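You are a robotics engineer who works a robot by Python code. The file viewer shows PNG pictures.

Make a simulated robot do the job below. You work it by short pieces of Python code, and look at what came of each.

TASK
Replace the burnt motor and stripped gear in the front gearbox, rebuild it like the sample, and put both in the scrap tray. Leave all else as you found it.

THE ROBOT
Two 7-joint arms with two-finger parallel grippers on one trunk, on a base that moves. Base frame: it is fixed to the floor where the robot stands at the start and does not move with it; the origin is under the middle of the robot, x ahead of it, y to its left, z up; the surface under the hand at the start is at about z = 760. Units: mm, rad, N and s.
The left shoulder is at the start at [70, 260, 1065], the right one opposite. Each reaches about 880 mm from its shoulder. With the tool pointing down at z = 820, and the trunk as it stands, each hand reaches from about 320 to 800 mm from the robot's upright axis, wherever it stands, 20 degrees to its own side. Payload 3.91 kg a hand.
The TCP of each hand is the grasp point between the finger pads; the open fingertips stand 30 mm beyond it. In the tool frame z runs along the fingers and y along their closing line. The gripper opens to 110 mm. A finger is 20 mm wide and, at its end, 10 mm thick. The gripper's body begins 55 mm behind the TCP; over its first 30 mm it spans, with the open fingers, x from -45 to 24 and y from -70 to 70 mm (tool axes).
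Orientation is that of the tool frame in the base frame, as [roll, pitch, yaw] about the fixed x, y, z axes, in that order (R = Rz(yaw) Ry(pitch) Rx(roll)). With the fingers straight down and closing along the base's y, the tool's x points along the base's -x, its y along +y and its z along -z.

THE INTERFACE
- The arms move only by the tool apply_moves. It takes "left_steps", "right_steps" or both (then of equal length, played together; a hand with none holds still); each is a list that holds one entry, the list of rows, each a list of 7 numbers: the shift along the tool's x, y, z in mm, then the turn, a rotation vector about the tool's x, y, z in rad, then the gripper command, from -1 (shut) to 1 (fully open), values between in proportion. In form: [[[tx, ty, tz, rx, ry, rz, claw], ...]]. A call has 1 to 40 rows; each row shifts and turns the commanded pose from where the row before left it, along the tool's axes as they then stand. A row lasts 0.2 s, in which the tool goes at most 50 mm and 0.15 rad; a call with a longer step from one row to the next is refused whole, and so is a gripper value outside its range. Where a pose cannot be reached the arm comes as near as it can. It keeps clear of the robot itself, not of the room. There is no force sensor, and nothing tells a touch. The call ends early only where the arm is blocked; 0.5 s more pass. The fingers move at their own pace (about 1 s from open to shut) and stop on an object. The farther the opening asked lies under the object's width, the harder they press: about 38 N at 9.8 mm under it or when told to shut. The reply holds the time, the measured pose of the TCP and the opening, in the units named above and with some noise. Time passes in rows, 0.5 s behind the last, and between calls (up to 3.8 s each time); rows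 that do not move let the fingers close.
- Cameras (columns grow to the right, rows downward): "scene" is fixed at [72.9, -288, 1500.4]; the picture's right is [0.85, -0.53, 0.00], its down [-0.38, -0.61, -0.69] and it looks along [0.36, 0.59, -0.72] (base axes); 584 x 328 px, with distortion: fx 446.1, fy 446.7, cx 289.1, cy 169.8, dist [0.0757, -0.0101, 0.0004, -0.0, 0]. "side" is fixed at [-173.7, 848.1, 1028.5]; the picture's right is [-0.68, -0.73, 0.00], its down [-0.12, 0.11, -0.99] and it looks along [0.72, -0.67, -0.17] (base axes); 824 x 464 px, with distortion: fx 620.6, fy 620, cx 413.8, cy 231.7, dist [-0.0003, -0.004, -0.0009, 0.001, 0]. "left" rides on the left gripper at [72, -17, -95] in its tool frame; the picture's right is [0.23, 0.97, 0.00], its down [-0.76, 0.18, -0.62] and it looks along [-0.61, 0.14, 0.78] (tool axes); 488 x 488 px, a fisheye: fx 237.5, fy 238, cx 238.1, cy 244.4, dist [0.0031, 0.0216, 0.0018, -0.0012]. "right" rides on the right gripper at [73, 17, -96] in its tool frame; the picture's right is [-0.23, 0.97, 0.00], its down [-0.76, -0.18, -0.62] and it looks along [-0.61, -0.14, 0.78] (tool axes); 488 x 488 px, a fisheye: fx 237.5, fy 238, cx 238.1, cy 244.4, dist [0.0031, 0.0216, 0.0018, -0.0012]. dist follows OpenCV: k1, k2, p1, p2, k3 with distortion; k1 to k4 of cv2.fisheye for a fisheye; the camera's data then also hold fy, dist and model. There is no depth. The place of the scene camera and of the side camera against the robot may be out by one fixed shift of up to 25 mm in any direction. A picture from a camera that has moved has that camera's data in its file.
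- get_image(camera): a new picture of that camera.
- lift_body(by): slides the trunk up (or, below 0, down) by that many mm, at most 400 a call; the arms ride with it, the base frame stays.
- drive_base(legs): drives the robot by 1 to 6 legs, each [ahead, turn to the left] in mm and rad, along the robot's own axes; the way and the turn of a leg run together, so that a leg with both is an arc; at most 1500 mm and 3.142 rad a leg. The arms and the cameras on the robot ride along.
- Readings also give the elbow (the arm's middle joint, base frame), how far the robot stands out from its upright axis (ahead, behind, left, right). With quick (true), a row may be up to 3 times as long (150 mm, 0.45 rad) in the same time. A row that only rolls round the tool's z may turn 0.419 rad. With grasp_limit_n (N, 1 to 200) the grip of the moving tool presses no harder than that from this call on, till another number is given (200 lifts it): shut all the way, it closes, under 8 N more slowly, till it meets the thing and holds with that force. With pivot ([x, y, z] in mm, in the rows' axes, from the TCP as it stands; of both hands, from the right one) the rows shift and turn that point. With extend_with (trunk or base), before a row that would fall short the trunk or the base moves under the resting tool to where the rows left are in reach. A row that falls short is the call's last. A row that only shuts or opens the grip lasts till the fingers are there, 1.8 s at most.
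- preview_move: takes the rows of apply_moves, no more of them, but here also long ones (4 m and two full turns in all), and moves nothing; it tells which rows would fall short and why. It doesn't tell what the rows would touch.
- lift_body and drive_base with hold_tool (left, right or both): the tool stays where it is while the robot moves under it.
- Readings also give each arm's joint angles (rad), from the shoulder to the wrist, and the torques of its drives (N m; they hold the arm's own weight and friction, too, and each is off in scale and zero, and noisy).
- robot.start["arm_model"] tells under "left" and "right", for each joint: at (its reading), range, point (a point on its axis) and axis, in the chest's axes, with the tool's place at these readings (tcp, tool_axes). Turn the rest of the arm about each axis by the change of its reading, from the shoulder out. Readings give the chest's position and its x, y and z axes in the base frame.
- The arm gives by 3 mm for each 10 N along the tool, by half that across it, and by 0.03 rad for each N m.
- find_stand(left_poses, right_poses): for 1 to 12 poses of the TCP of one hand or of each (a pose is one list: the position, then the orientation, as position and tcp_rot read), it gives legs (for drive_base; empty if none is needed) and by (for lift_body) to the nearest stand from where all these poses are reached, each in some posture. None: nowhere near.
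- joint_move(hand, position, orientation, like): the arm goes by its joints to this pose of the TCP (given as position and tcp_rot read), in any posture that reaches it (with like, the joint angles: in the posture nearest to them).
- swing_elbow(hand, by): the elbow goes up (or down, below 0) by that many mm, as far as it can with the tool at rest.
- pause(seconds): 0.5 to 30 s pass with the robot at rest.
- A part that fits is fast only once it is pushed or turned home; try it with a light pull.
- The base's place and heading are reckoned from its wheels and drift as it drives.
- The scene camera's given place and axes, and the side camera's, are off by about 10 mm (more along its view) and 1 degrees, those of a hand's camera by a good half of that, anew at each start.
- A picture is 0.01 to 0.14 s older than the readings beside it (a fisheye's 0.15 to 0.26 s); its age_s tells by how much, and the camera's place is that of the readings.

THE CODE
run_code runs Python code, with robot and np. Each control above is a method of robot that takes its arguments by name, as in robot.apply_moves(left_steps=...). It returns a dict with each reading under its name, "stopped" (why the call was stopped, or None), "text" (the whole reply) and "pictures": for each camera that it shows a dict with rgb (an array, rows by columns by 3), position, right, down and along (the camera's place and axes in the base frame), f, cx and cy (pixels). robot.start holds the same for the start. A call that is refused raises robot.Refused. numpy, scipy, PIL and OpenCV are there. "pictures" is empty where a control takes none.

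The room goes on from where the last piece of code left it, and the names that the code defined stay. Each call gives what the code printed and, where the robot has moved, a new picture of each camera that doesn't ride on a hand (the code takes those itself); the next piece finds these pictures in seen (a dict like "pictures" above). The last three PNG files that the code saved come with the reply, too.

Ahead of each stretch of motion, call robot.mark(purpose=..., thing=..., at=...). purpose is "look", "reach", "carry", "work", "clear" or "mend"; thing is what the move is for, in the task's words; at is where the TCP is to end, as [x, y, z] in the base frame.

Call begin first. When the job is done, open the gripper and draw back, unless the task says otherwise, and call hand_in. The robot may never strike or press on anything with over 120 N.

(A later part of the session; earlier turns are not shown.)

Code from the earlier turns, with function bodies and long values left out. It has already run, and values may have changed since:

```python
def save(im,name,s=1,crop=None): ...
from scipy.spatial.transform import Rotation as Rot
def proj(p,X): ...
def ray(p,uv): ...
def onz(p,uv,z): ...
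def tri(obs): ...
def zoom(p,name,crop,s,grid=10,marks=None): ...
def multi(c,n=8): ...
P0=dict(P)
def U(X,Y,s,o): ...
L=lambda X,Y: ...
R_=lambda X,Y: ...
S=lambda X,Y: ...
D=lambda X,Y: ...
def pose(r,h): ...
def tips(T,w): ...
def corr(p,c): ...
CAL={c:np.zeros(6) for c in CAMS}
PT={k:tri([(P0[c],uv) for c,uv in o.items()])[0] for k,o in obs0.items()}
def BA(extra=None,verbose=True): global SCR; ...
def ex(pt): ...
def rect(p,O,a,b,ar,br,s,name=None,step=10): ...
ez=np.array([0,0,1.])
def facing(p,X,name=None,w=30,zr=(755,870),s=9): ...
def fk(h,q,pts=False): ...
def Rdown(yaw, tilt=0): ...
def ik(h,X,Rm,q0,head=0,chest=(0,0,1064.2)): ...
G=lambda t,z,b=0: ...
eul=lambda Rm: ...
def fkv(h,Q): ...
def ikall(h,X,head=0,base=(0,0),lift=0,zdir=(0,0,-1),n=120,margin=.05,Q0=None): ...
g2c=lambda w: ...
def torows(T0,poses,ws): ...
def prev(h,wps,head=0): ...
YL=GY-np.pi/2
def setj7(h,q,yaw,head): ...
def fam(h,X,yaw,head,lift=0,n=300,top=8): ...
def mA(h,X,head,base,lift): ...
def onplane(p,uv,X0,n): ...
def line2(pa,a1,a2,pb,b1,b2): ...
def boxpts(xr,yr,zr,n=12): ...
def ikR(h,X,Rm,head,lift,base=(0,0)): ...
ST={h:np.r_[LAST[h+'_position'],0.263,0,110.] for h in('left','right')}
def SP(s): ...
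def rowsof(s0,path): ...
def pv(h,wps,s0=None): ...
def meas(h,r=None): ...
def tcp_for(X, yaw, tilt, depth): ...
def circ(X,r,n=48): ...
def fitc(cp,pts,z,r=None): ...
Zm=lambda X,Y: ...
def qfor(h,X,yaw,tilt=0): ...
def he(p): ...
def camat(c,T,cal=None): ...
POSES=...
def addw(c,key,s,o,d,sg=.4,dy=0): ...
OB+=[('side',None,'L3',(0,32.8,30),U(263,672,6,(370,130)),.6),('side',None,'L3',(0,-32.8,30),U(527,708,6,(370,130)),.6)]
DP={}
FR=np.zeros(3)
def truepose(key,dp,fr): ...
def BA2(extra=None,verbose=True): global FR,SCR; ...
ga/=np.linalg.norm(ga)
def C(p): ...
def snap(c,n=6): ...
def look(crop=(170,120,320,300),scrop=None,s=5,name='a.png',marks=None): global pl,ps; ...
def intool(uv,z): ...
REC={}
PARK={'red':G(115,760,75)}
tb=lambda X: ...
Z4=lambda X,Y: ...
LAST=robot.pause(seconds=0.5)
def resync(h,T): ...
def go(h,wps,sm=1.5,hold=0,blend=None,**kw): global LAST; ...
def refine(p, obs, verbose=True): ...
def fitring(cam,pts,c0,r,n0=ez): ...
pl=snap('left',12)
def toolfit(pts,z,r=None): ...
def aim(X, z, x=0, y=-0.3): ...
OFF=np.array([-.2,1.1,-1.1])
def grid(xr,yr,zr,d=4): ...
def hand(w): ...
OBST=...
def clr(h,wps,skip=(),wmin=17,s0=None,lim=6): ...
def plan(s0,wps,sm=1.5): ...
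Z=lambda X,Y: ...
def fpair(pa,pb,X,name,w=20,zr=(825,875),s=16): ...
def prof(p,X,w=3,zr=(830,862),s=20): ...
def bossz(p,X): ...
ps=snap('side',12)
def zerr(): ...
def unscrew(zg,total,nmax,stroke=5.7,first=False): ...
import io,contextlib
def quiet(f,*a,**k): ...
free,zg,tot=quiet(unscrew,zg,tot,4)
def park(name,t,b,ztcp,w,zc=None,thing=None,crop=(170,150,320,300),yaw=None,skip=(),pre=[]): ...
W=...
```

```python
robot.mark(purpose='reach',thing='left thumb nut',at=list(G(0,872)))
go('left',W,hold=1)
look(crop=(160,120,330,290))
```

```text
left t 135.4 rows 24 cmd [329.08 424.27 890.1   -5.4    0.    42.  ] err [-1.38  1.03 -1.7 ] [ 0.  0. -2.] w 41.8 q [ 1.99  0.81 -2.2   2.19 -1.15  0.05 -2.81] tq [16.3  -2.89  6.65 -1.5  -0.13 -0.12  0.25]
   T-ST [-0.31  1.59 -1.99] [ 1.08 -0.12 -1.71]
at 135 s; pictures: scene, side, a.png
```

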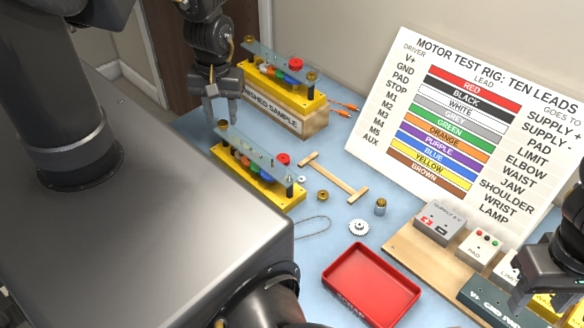

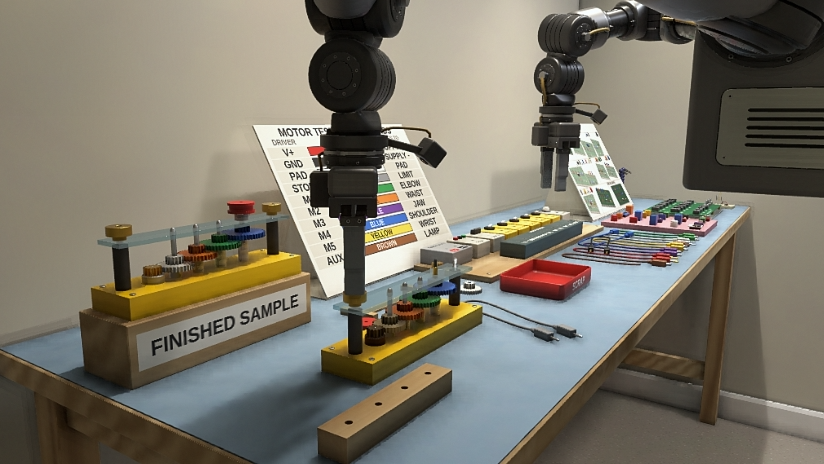

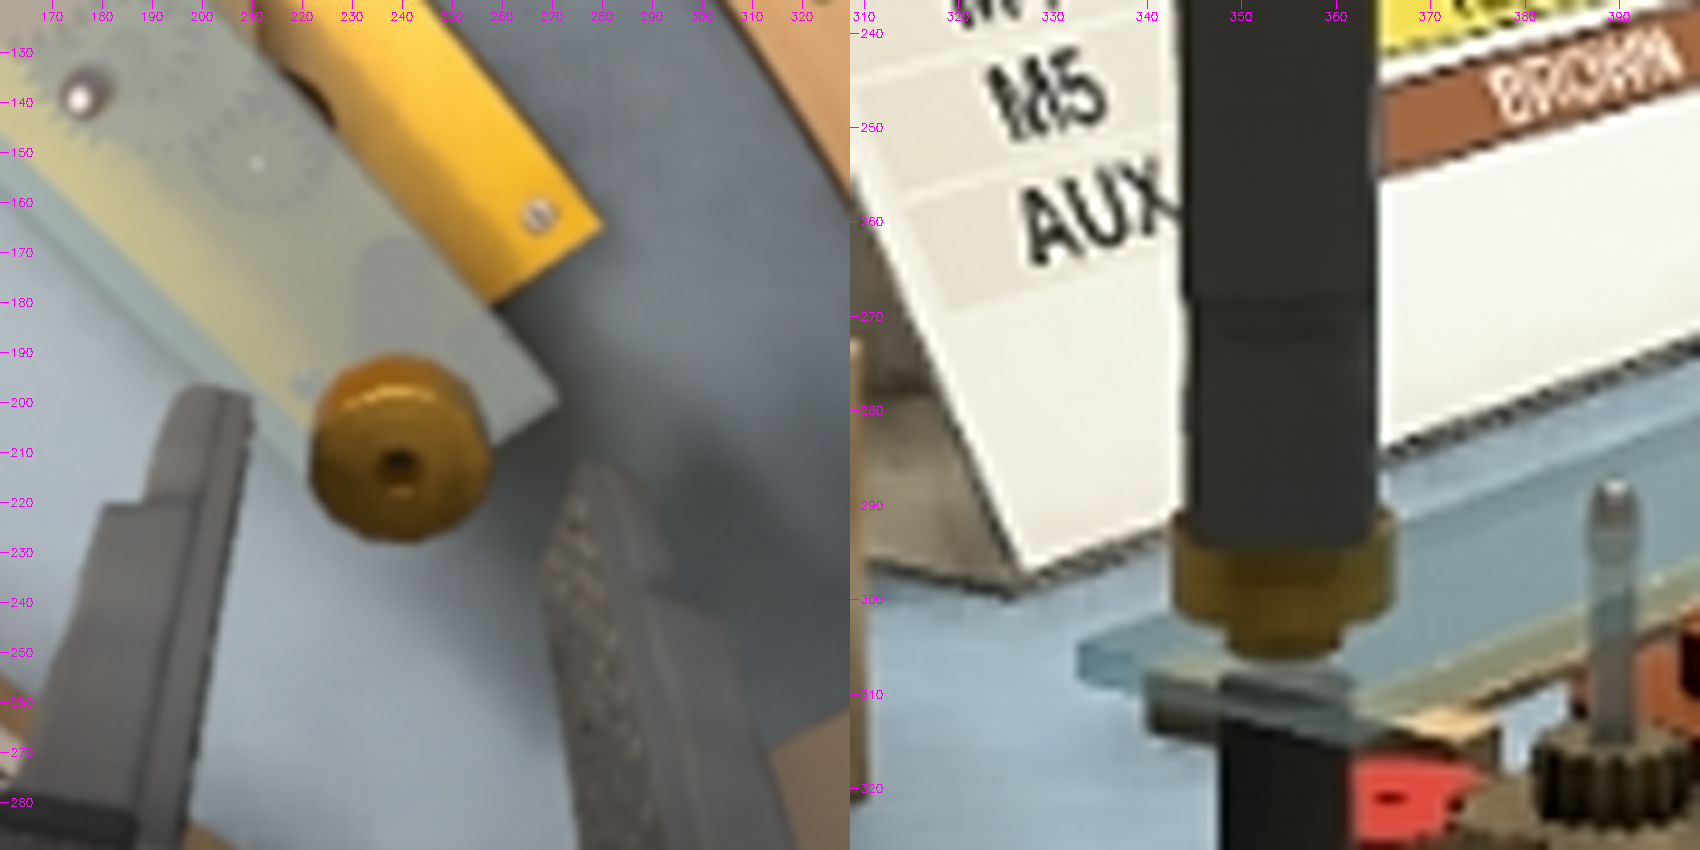

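```python
POSES['L5']=(pl['T'],0);PT['m']=G(37,802)
addw('left','L5',5,(160,120),dict(nutL=(400,466),sNL=(539,215),sFL=(310,387),t1=(86,94),m=(256,163)))
OB.append(('side',None,'w','m',U(1553-990,485,10,(319,279)),.5))
BA2(ex,verbose=False);print(CAL['left'],DP['L5'],PT['nutR'],PT['nutL'],tb(PT['m']))
sd_=C(P0['side']);sc=C(P0['scene'])
pl['Tb']=truepose('L5',DP['L5'],FR)
X=onz(C(pl),U(400,466,5,(160,120)),852.4);print(X,pl['Tb'][0]-pl['ST'][:3])
p=aim(X,872,y=-.4)
robot.mark(purpose='reach',thing='left thumb nut',at=list(p))
go('left',[dict(p=p+[0,0,7],v=8,w=38),dict(p=p,v=6)])
REC['nutL']=dict(ST=ST['left'].copy())
robot.mark(purpose='work',thing='left thumb nut',at=list(p))
free,zg,tot=quiet(unscrew,p[2],0,4,first=True);print(free,zg,tot,LAST['left_joint angles'])
look(crop=(180,160,310,280),s=6,name='a.png',scrop=(320,255,390,325));fpair(P0['side'],ps,G(0,0),'c.png')
```

```text
[ -2.35  -5.2  -13.89 -22.41   0.32   3.97] [ 0.09 -0.48  0.02 -0.48  0.13  0.27] [377.24 213.27 852.25] [329.3  425.55 852.32] [ 36.01   0.99 801.77]
[329.38 425.44 852.4 ] [-0.22  1.1  -1.97]
left t 136.5 rows 4 cmd [329.29 424.59 873.97  -5.4    0.    38.  ] err [ 1.01  0.81 -1.57] [ 3.  1. -2.] w 38.7 q [ 1.95  0.81 -2.21  2.17 -1.13  0.02 -2.82] tq [17.19 -2.02  6.67 -1.27 -0.05 -0.06  0.13]
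  total 5.7 rise 2.22 e -3.12 -4.51
  total 11.4 rise 1.26 e -2.51 -4.85
  total 17.1 rise 1.05 e -0.91 -3.45
  total 22.8 rise 1.54 e -2.19 -4.25

False 877.6017358365826 22.8 [1.874, 0.848, -2.066, 2.173, -1.243, 0.017, 2.885]
   T-ST [-0.21  0.13 -4.25] [2.81 1.13 0.82]
at 167 s; pictures: scene, side, a.png, c.png
```

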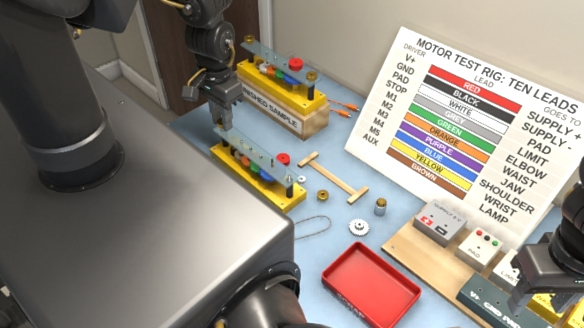

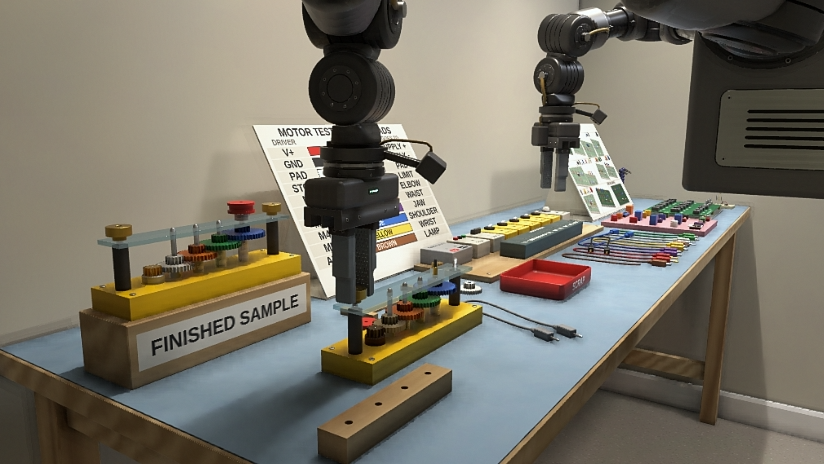

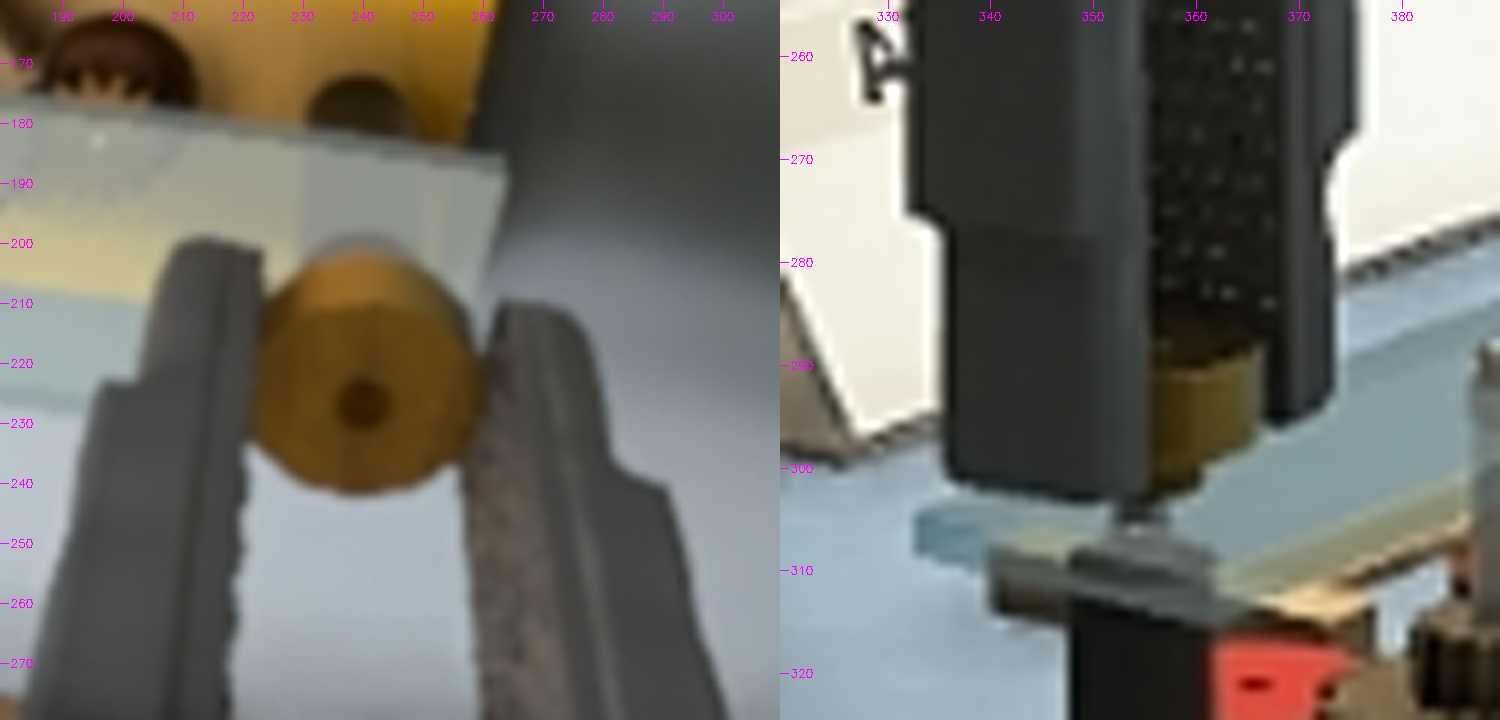

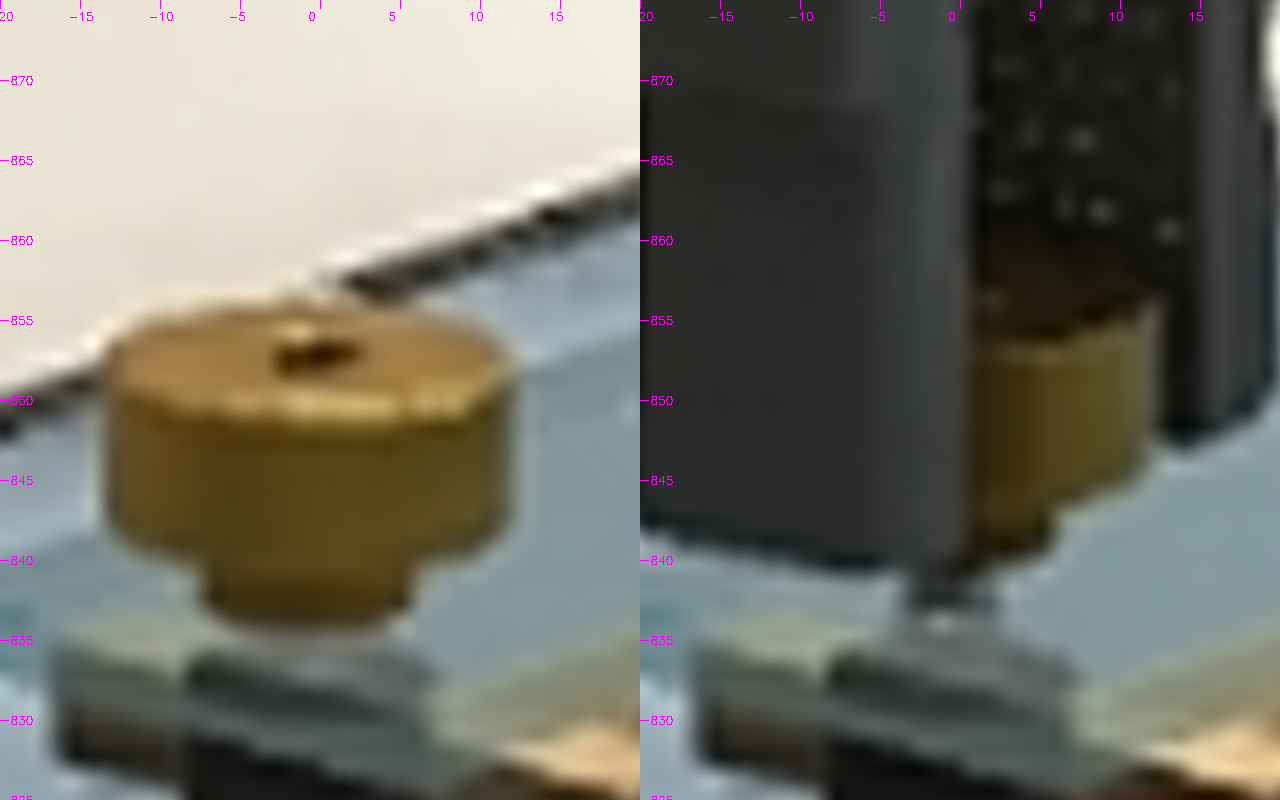

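```python
free,zg,tot=quiet(unscrew,zg,tot,1);print(free,zg,tot,LAST['left_joint angles'],LAST['left_joint torques'])
look(crop=(180,160,310,280),s=6,name='a.png',scrop=(320,255,390,325));fpair(P0['side'],ps,G(0,0),'c.png')
```

```text
total 28.5 rise 2.57 e -1.03 -2.06

False 878.5089190122064 28.5 [1.88, 0.85, -2.068, 2.175, -1.241, 0.017, 2.89] [16.87, -1.74, 7.25, -1.38, -0.23, -0.03, 0.19]
   T-ST [ 0.52  1.06 -2.06] [ 1.99 -2.54  7.87]
at 176 s; pictures: scene, side, a.png, c.png
```

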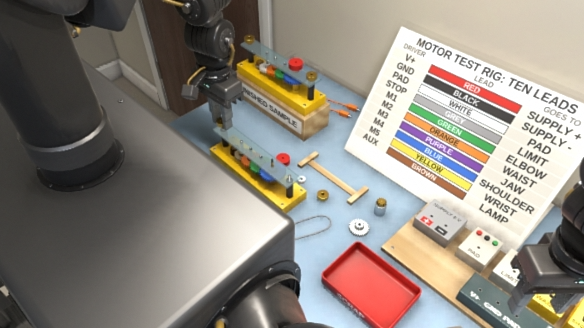

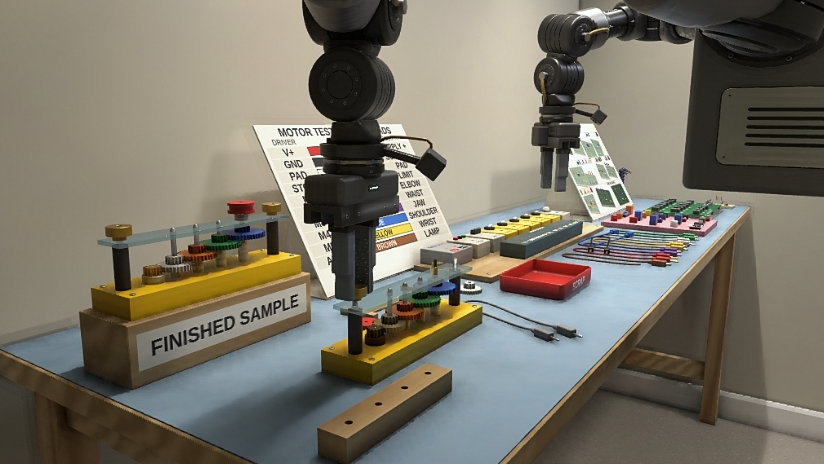

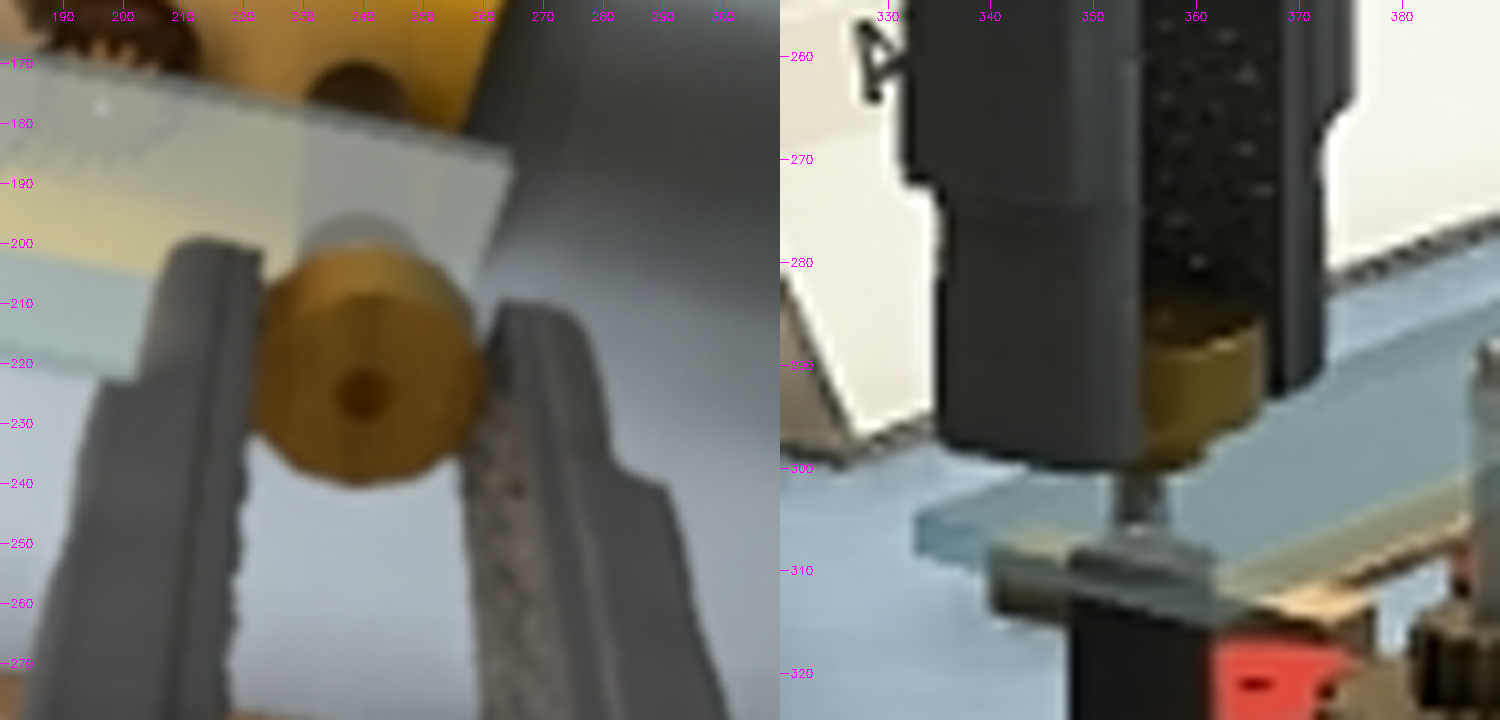

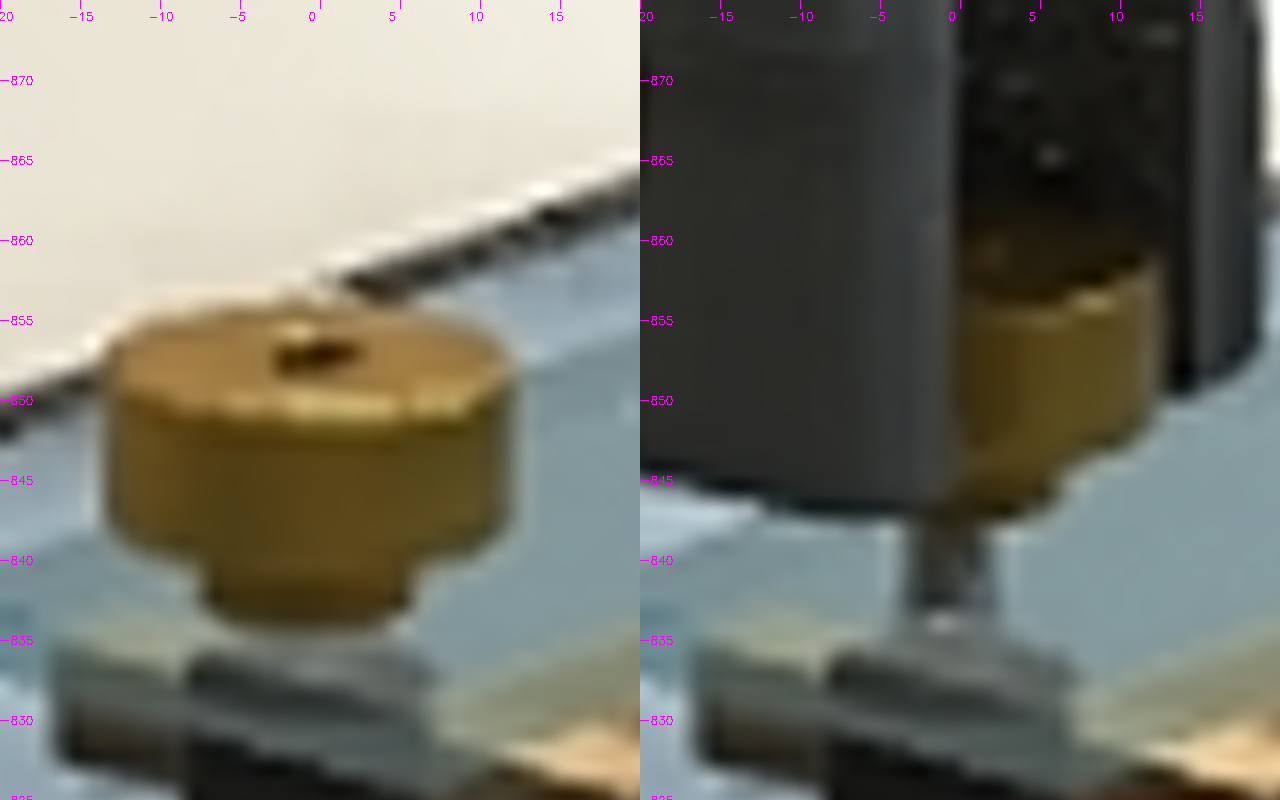

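```python
REC['nutL']['off']=dict(ST=ST['left'].copy(),pl=pl,ps=ps)
robot.mark(purpose='work',thing='left thumb nut',at=list(ST['left'][:3]+[0,0,16]))
go('left',[dict(d=(0,0,16),v=5)],sm=1)
look(crop=(180,160,310,280),s=6,name='a.png',scrop=(320,245,390,315))
pk=REC['red']['park']['pl'];ck=C(pk)
Zp=lambda X,Y:U(X,Y,5,(170,150))
b0=onz(ck,Zp(398,548),760);print(tb(b0),tb(onplane(ck,Zp(392,587),b0,ga)))
```

```text
left t 177.4 rows 5 cmd [329.29 424.59 897.2    0.3    0.     0.  ] err [-0.49  1.01  0.1 ] [ 0. -3.  4.] w 24.5 q [ 1.92  0.85 -2.05  2.19 -1.27  0.06  2.9 ] tq [17.41 -2.65  7.64 -1.85 -0.21  0.07  0.17]
   T-ST [-0.12  1.11 -0.86] [ 1.07 -3.35  4.32]
[151.95  90.55 760.  ] [151.95  89.3  768.75]
at 177 s; pictures: scene, side, a.png
```

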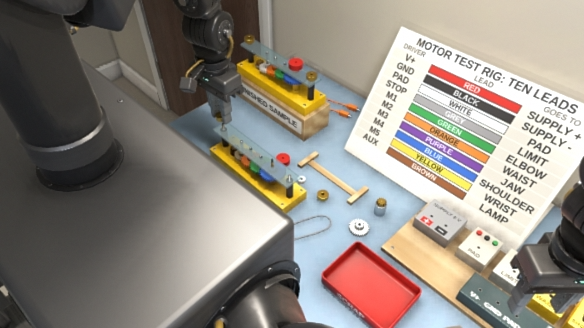

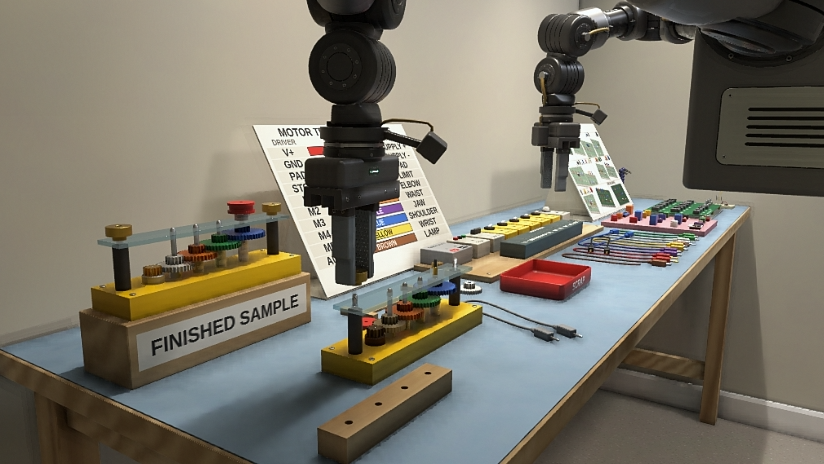

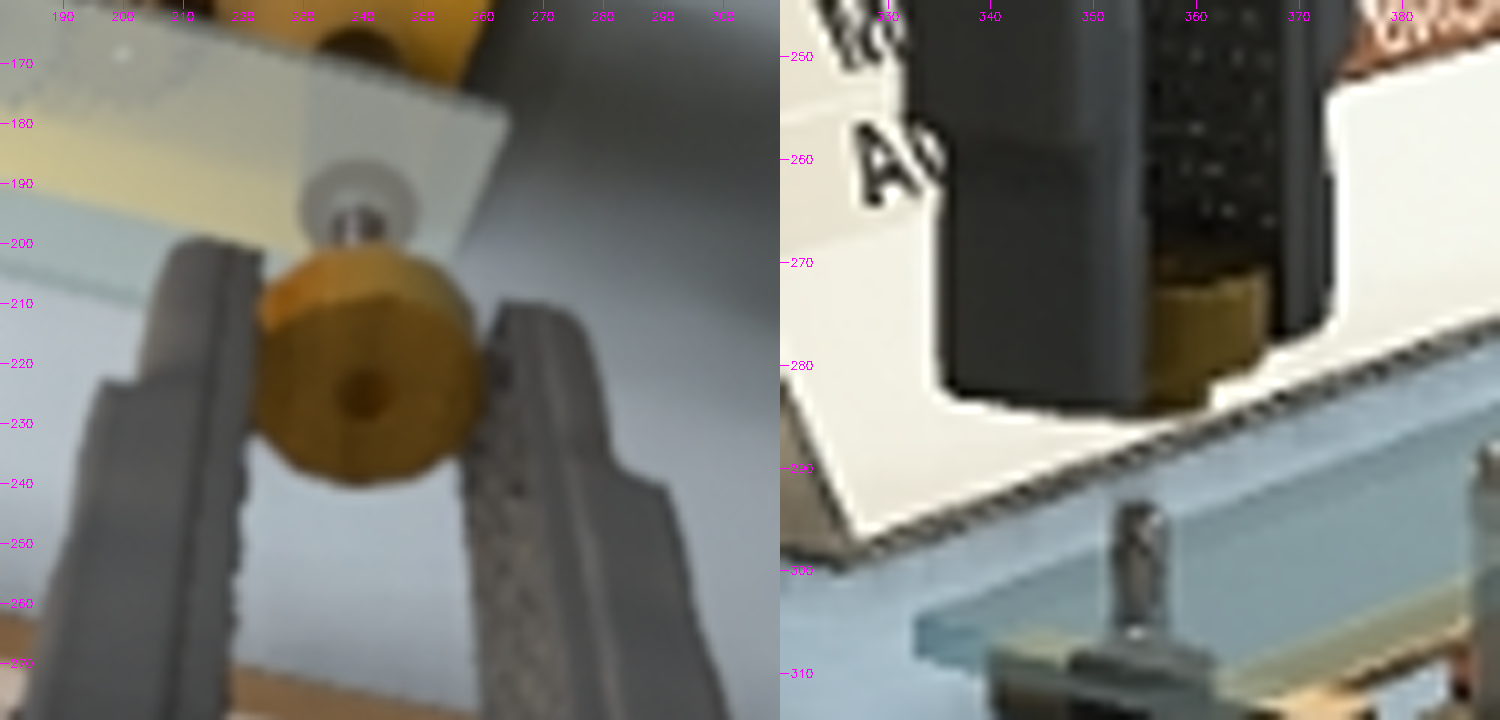

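```python
del OBST['nutL']
O=PT['nutL']*[1,1,0];ga=(PT['nutR']-PT['nutL'])*[1,1,0];LEN=np.linalg.norm(ga);ga/=LEN;gb=np.cross(ez,ga);GY=np.arctan2(ga[0],-ga[1]);YL=GY-np.pi/2;print(GY,LEN)
for k in PT: print(k,tb(PT[k]),end='; ')
park('nutL',-68,8,795.3,38,thing='left thumb nut',yaw=-.55)
OBST['nutLp']=(-68,8,13,760,775)
W=[dict(z=830,v=18),dict(z=895,yaw=-.85,v=30,om=.145),dict(p=G(108.7,900)-OFF,yaw=YL,w=56,om=.145),dict(p=G(108.7,880)-OFF,v=12)]
clr('left',W)
robot.mark(purpose='reach',thing='clear cover plate',at=list(G(108.7,860)))
go('left',W,hold=1)
look(crop=(150,0,350,300),s=3.3,name='b.png',scrop=(330,200,490,340))
```

```text
0.22212038639022824 217.6214943686463
sNL [ -7.03 -27.56 784.76]; sFL [ -7.37  28.32 784.81]; sNR [223.67 -27.66 784.84]; sFR [225.9   27.7  784.73]; nutL [  0.     0.   852.32]; nutR [217.62   0.   852.25]; red [165.16  -0.06 860.69]; t1 [ 64.67  -0.11 839.38]; t2 [ 95.4   -0.01 839.27]; t3 [128.99   0.05 839.  ]; h1 [ -1.26 -94.44 782.64]; h2 [-43.27 -94.47 782.64]; h3 [-85.34 -94.15 782.65]; m [ 36.09   0.55 801.77];    near: {}
left t 179.8 rows 10 cmd [322.32 492.54 796.4   -0.55   0.     0.  ] err [-0.62 -0.74 -1.1 ] [ 3. -2.  0.] w 24.5 q [ 1.67  0.96 -2.11  1.95 -1.13 -0.12  1.71] tq [17.77 -0.1   6.9  -0.26 -0.29  0.04  0.15]
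left t 180.6 rows 1 cmd [322.32 492.54 796.4   -0.55   0.    38.  ] err [-1.02 -0.64 -1.1 ] [ 3. -2.  0.] w 37.9 q [ 1.67  0.96 -2.11  1.95 -1.13 -0.12  1.71] tq [17.05 -0.24  6.65 -0.3  -0.15 -0.06  0.19]
   T-ST [-0.93  0.   -1.14] [ 3.65 -1.35  1.02]
   near: {'nutLp': 6.0}
left t 183.8 rows 13 cmd [353.44 318.42 881.1   -1.35   0.    56.  ] err [0.46 2.08 0.1 ] [ 3. -3. -3.] w 55.4 q [ 1.81  0.56 -1.97  2.2  -1.24  0.01  1.56] tq [18.63 -0.4   6.65 -1.   -0.08 -0.11  0.18]
   T-ST [ 0.29  1.69 -0.68] [ 3.32 -3.42 -1.77]
at 184 s; pictures: scene, side, a.png, b.png
```

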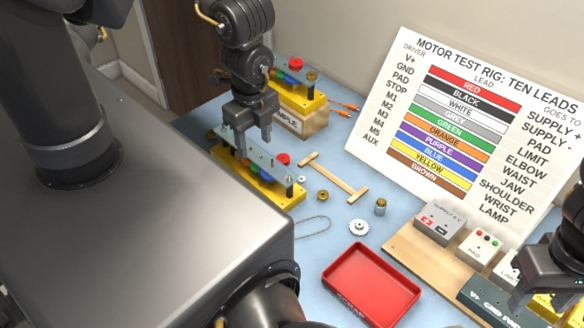

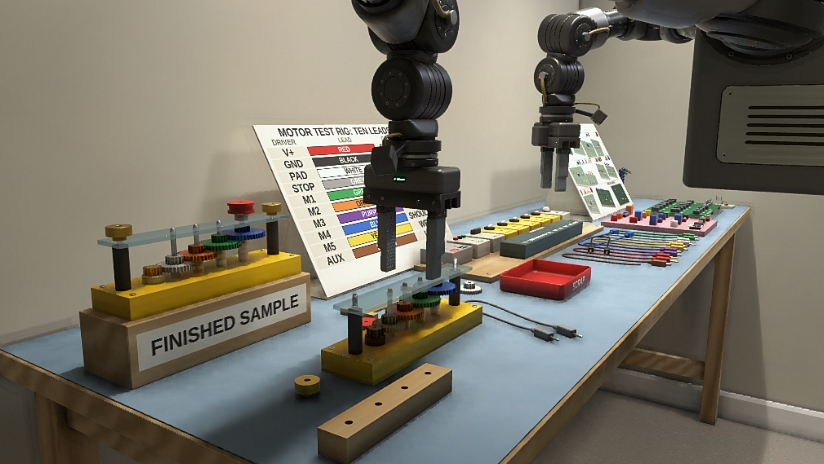

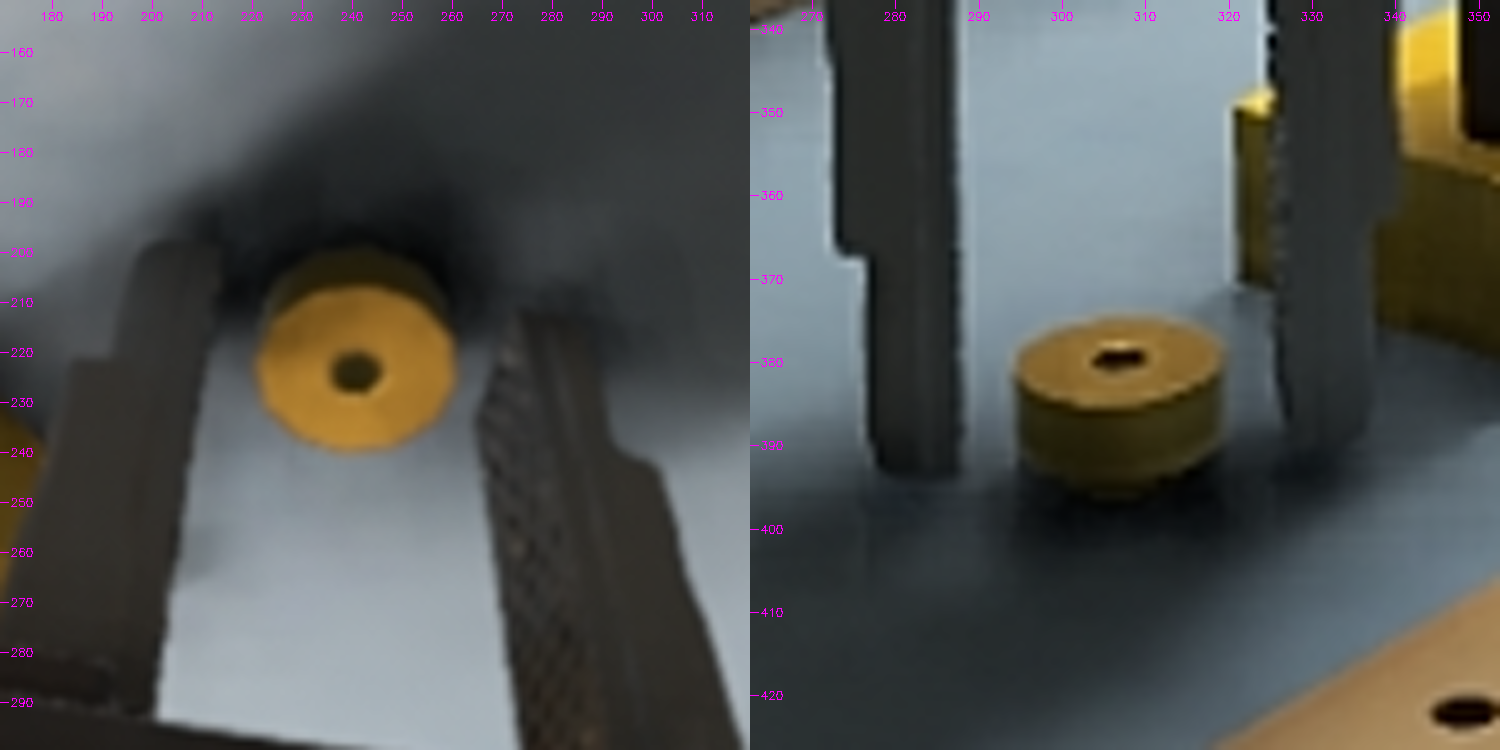

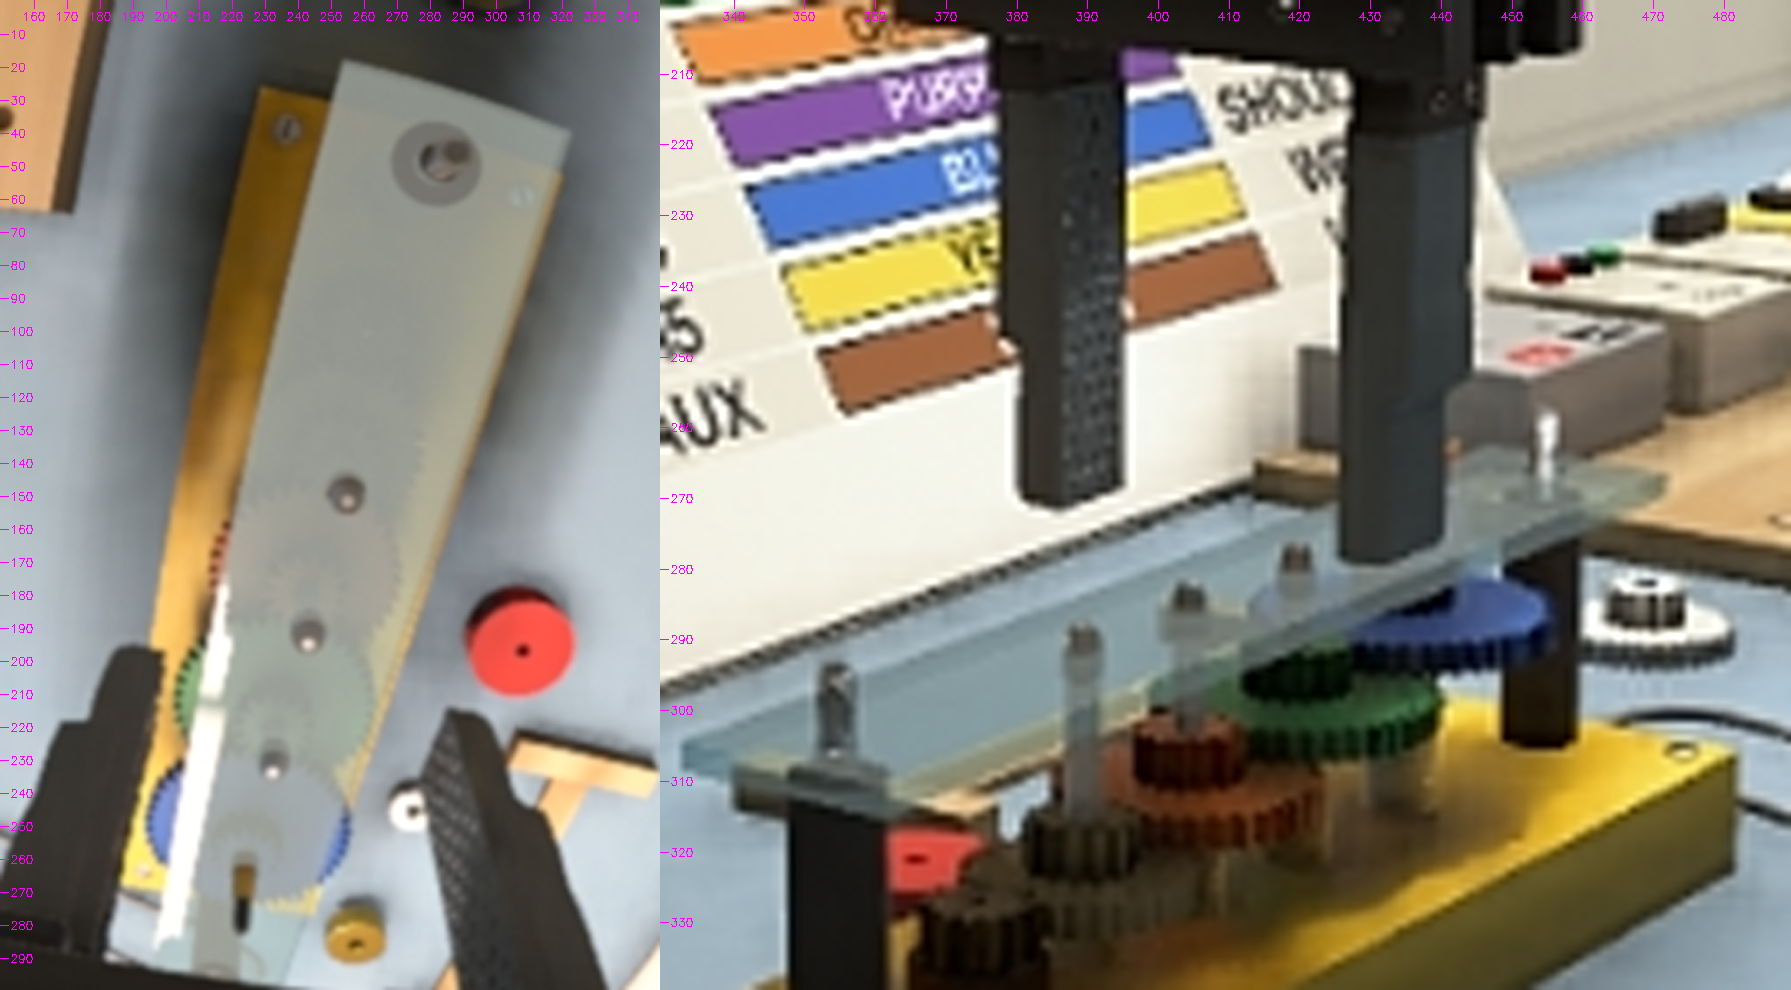

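```python
Z=lambda X,Y:U(X,Y,3.3,(150,0))
refine(pl,[(PT[k],Z(*u)) for k,u in dict(sNL=(287,128),sFL=(521,196),t1=(346,494),t2=(308,633),t3=(273,762),sNR=(144,870)).items()])
cl=C(pl);print([tb(onz(cl,Z(*u),837.5)) for u in[(342,59),(571,131),(353,800),(222,540)]])
print(Rot.from_matrix(pl['Tb'][1]@Rdown(YL).T).as_rotvec()*1000)
p=aim(G(108.8,0),860,y=-.4)
go('left',[dict(p=p+[0,0,8],v=8,w=50,yaw=YL+.002),dict(p=p,v=6)])
go('left',[dict(w=0,n=1)],sm=0,grasp_limit_n=25,hold=1)
look(crop=(150,0,350,300),s=3.3,name='a.png',scrop=(330,200,490,340));REC['plate']=dict(ST=ST['left'].copy(),pl=pl,ps=ps,w=LAST['left_grip_width'])
robot.mark(purpose='work',thing='clear cover plate',at=list(p+[0,0,36]))
go('left',[dict(d=(0,0,8),v=2.7)],sm=1)
look(crop=(150,0,350,300),s=3.3,name='b.png',scrop=(330,200,490,340))
```

```text
refine [ 0.35 -0.2   0.39  1.59  0.26  0.82] res [-0.01  0.23  0.13 -0.86 -0.19  0.36 -0.04  0.44  0.24  0.02  0.09 -0.56] true-ST [ 0.64  1.48 -0.3 ]
[array([-13.08, -19.84, 837.5 ]), array([-13.14,  20.47, 837.5 ]), array([136.96,  21.28, 837.5 ]), array([ 79.44, -21.02, 837.5 ])]
[ 4.91 -3.15 -0.95]
left t 185.3 rows 5 cmd [353.01 318.03 860.3   -1.35   0.    50.  ] err [-1.01  0.47 -1.5 ] [ 3. -3. -5.] w 50.6 q [ 1.76  0.56 -1.98  2.19 -1.23 -0.05  1.55] tq [19.49 -0.42  6.68 -1.12 -0.21  0.06  0.27]
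left t 186.4 rows 2 cmd [353.01 318.03 860.3   -1.35   0.     0.  ] err [-0.51  0.27 -1.6 ] [ 3. -3. -5.] w 39.4 q [ 1.76  0.56 -1.98  2.18 -1.23 -0.05  1.55] tq [19.12  0.    6.66 -0.32 -0.2  -0.07  0.2 ]
   T-ST [-0.35  0.65 -2.08] [ 1.87 -3.53 -3.44]
left t 187.4 rows 4 cmd [353.01 318.03 868.3   -1.35   0.     0.  ] err [-1.11  0.77 -3.  ] [ 1. -1. -4.] w 39.4 q [ 1.77  0.56 -1.97  2.19 -1.24 -0.03  1.55] tq [20.15  0.22  6.8  -0.93 -0.19  0.01  0.14]
   T-ST [-1.45  0.93 -2.94] [ 2.27 -1.65 -3.79]
at 187 s; pictures: scene, side, a.png, b.png
```

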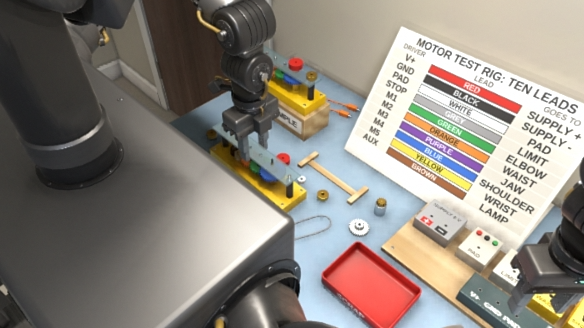

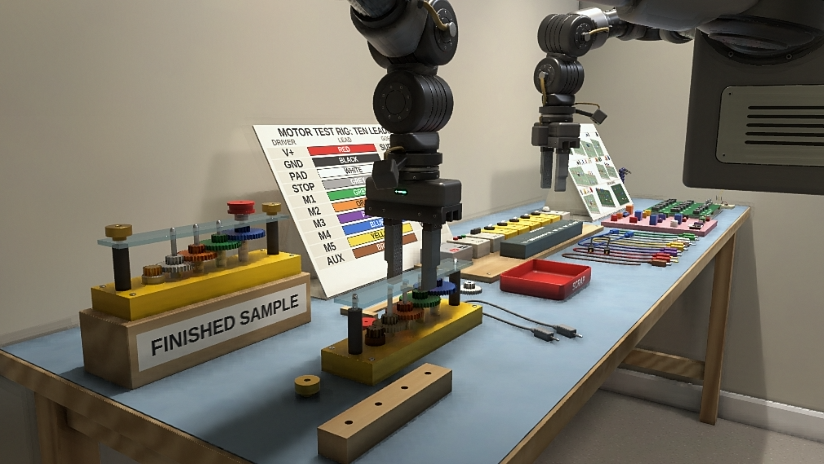

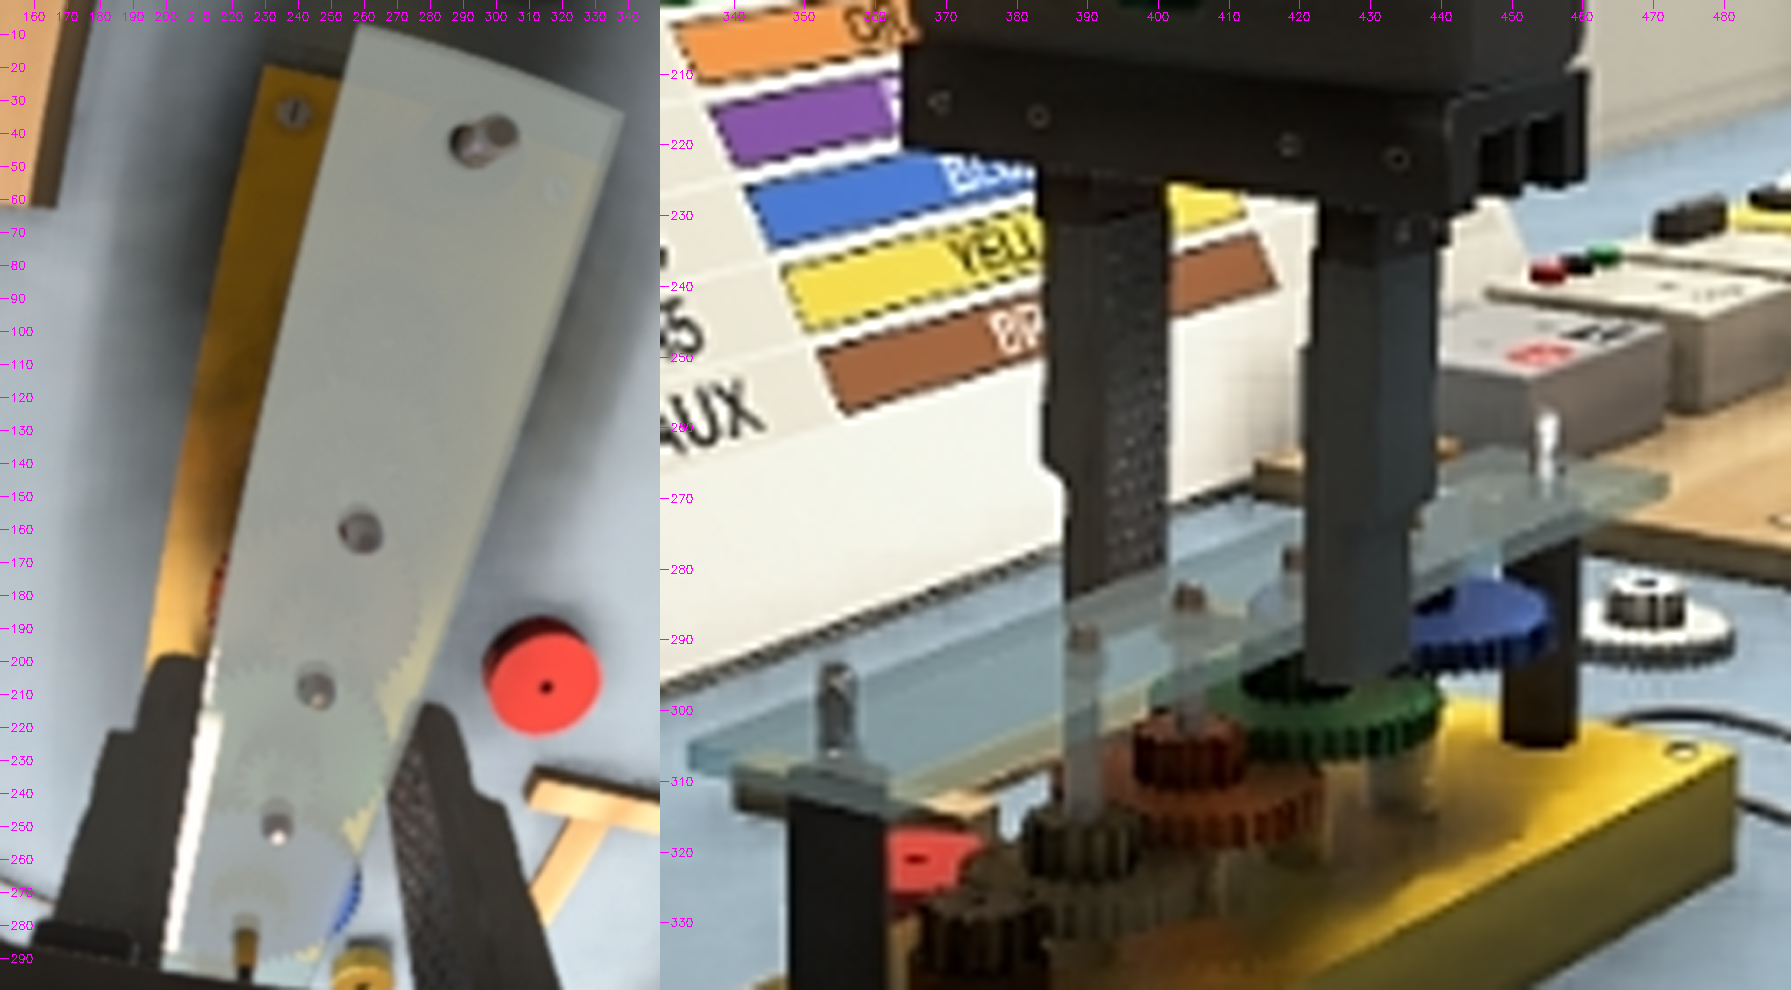

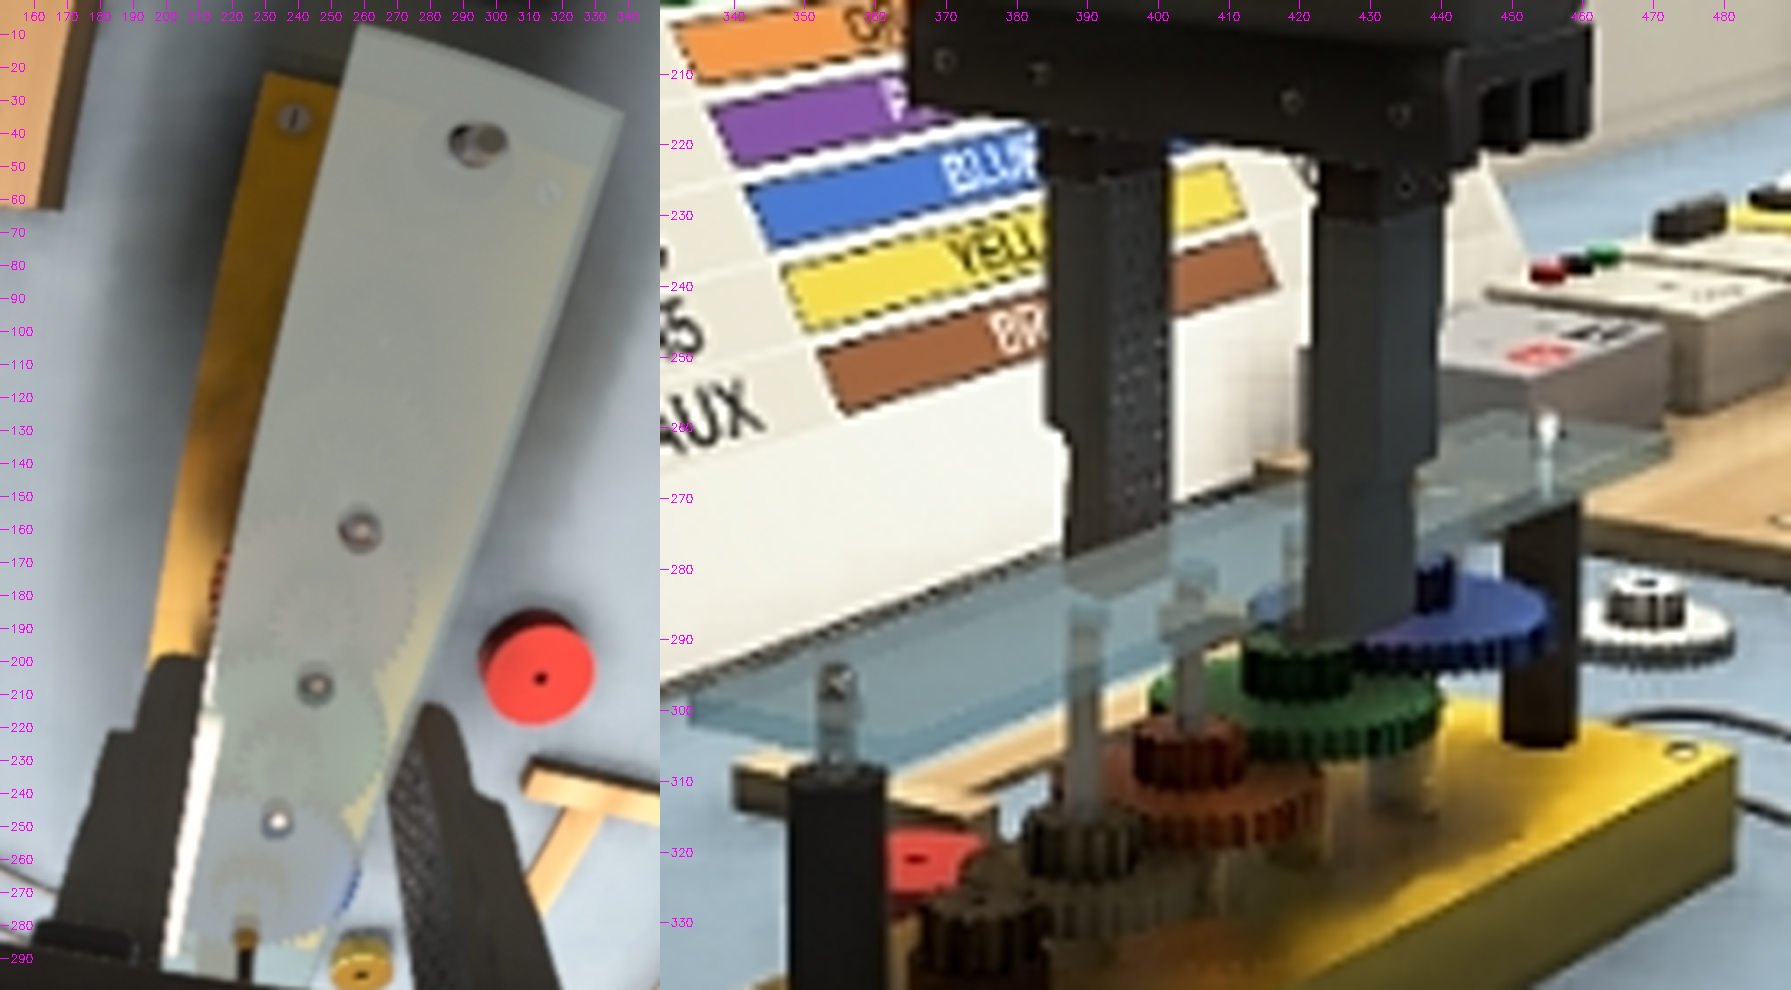

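```python
REC['plate']['up8']=dict(ST=ST['left'].copy(),pl=pl,ps=ps)
go('left',[dict(d=gb*.5+ez*12,v=3.5),dict(d=(0,0,18),v=6)],sm=1,hold=1)
look(crop=(150,0,350,300),s=3.3,name='b.png',scrop=(330,200,490,340));REC['plate']['up38']=dict(ST=ST['left'].copy(),pl=pl,ps=ps)
```

```text
left t 189.3 rows 9 cmd [353.5  318.14 898.3   -1.35   0.     0.  ] err [-0.6   1.86 -0.6 ] [ 2. -3. -4.] w 39.4 q [ 1.85  0.56 -1.95  2.22 -1.25  0.05  1.57] tq [18.99  0.03  6.92 -1.5  -0.17  0.    0.18]
   T-ST [-0.45  2.07 -1.27] [ 2.63 -3.41 -2.78]
at 189 s; pictures: scene, side, b.png
```

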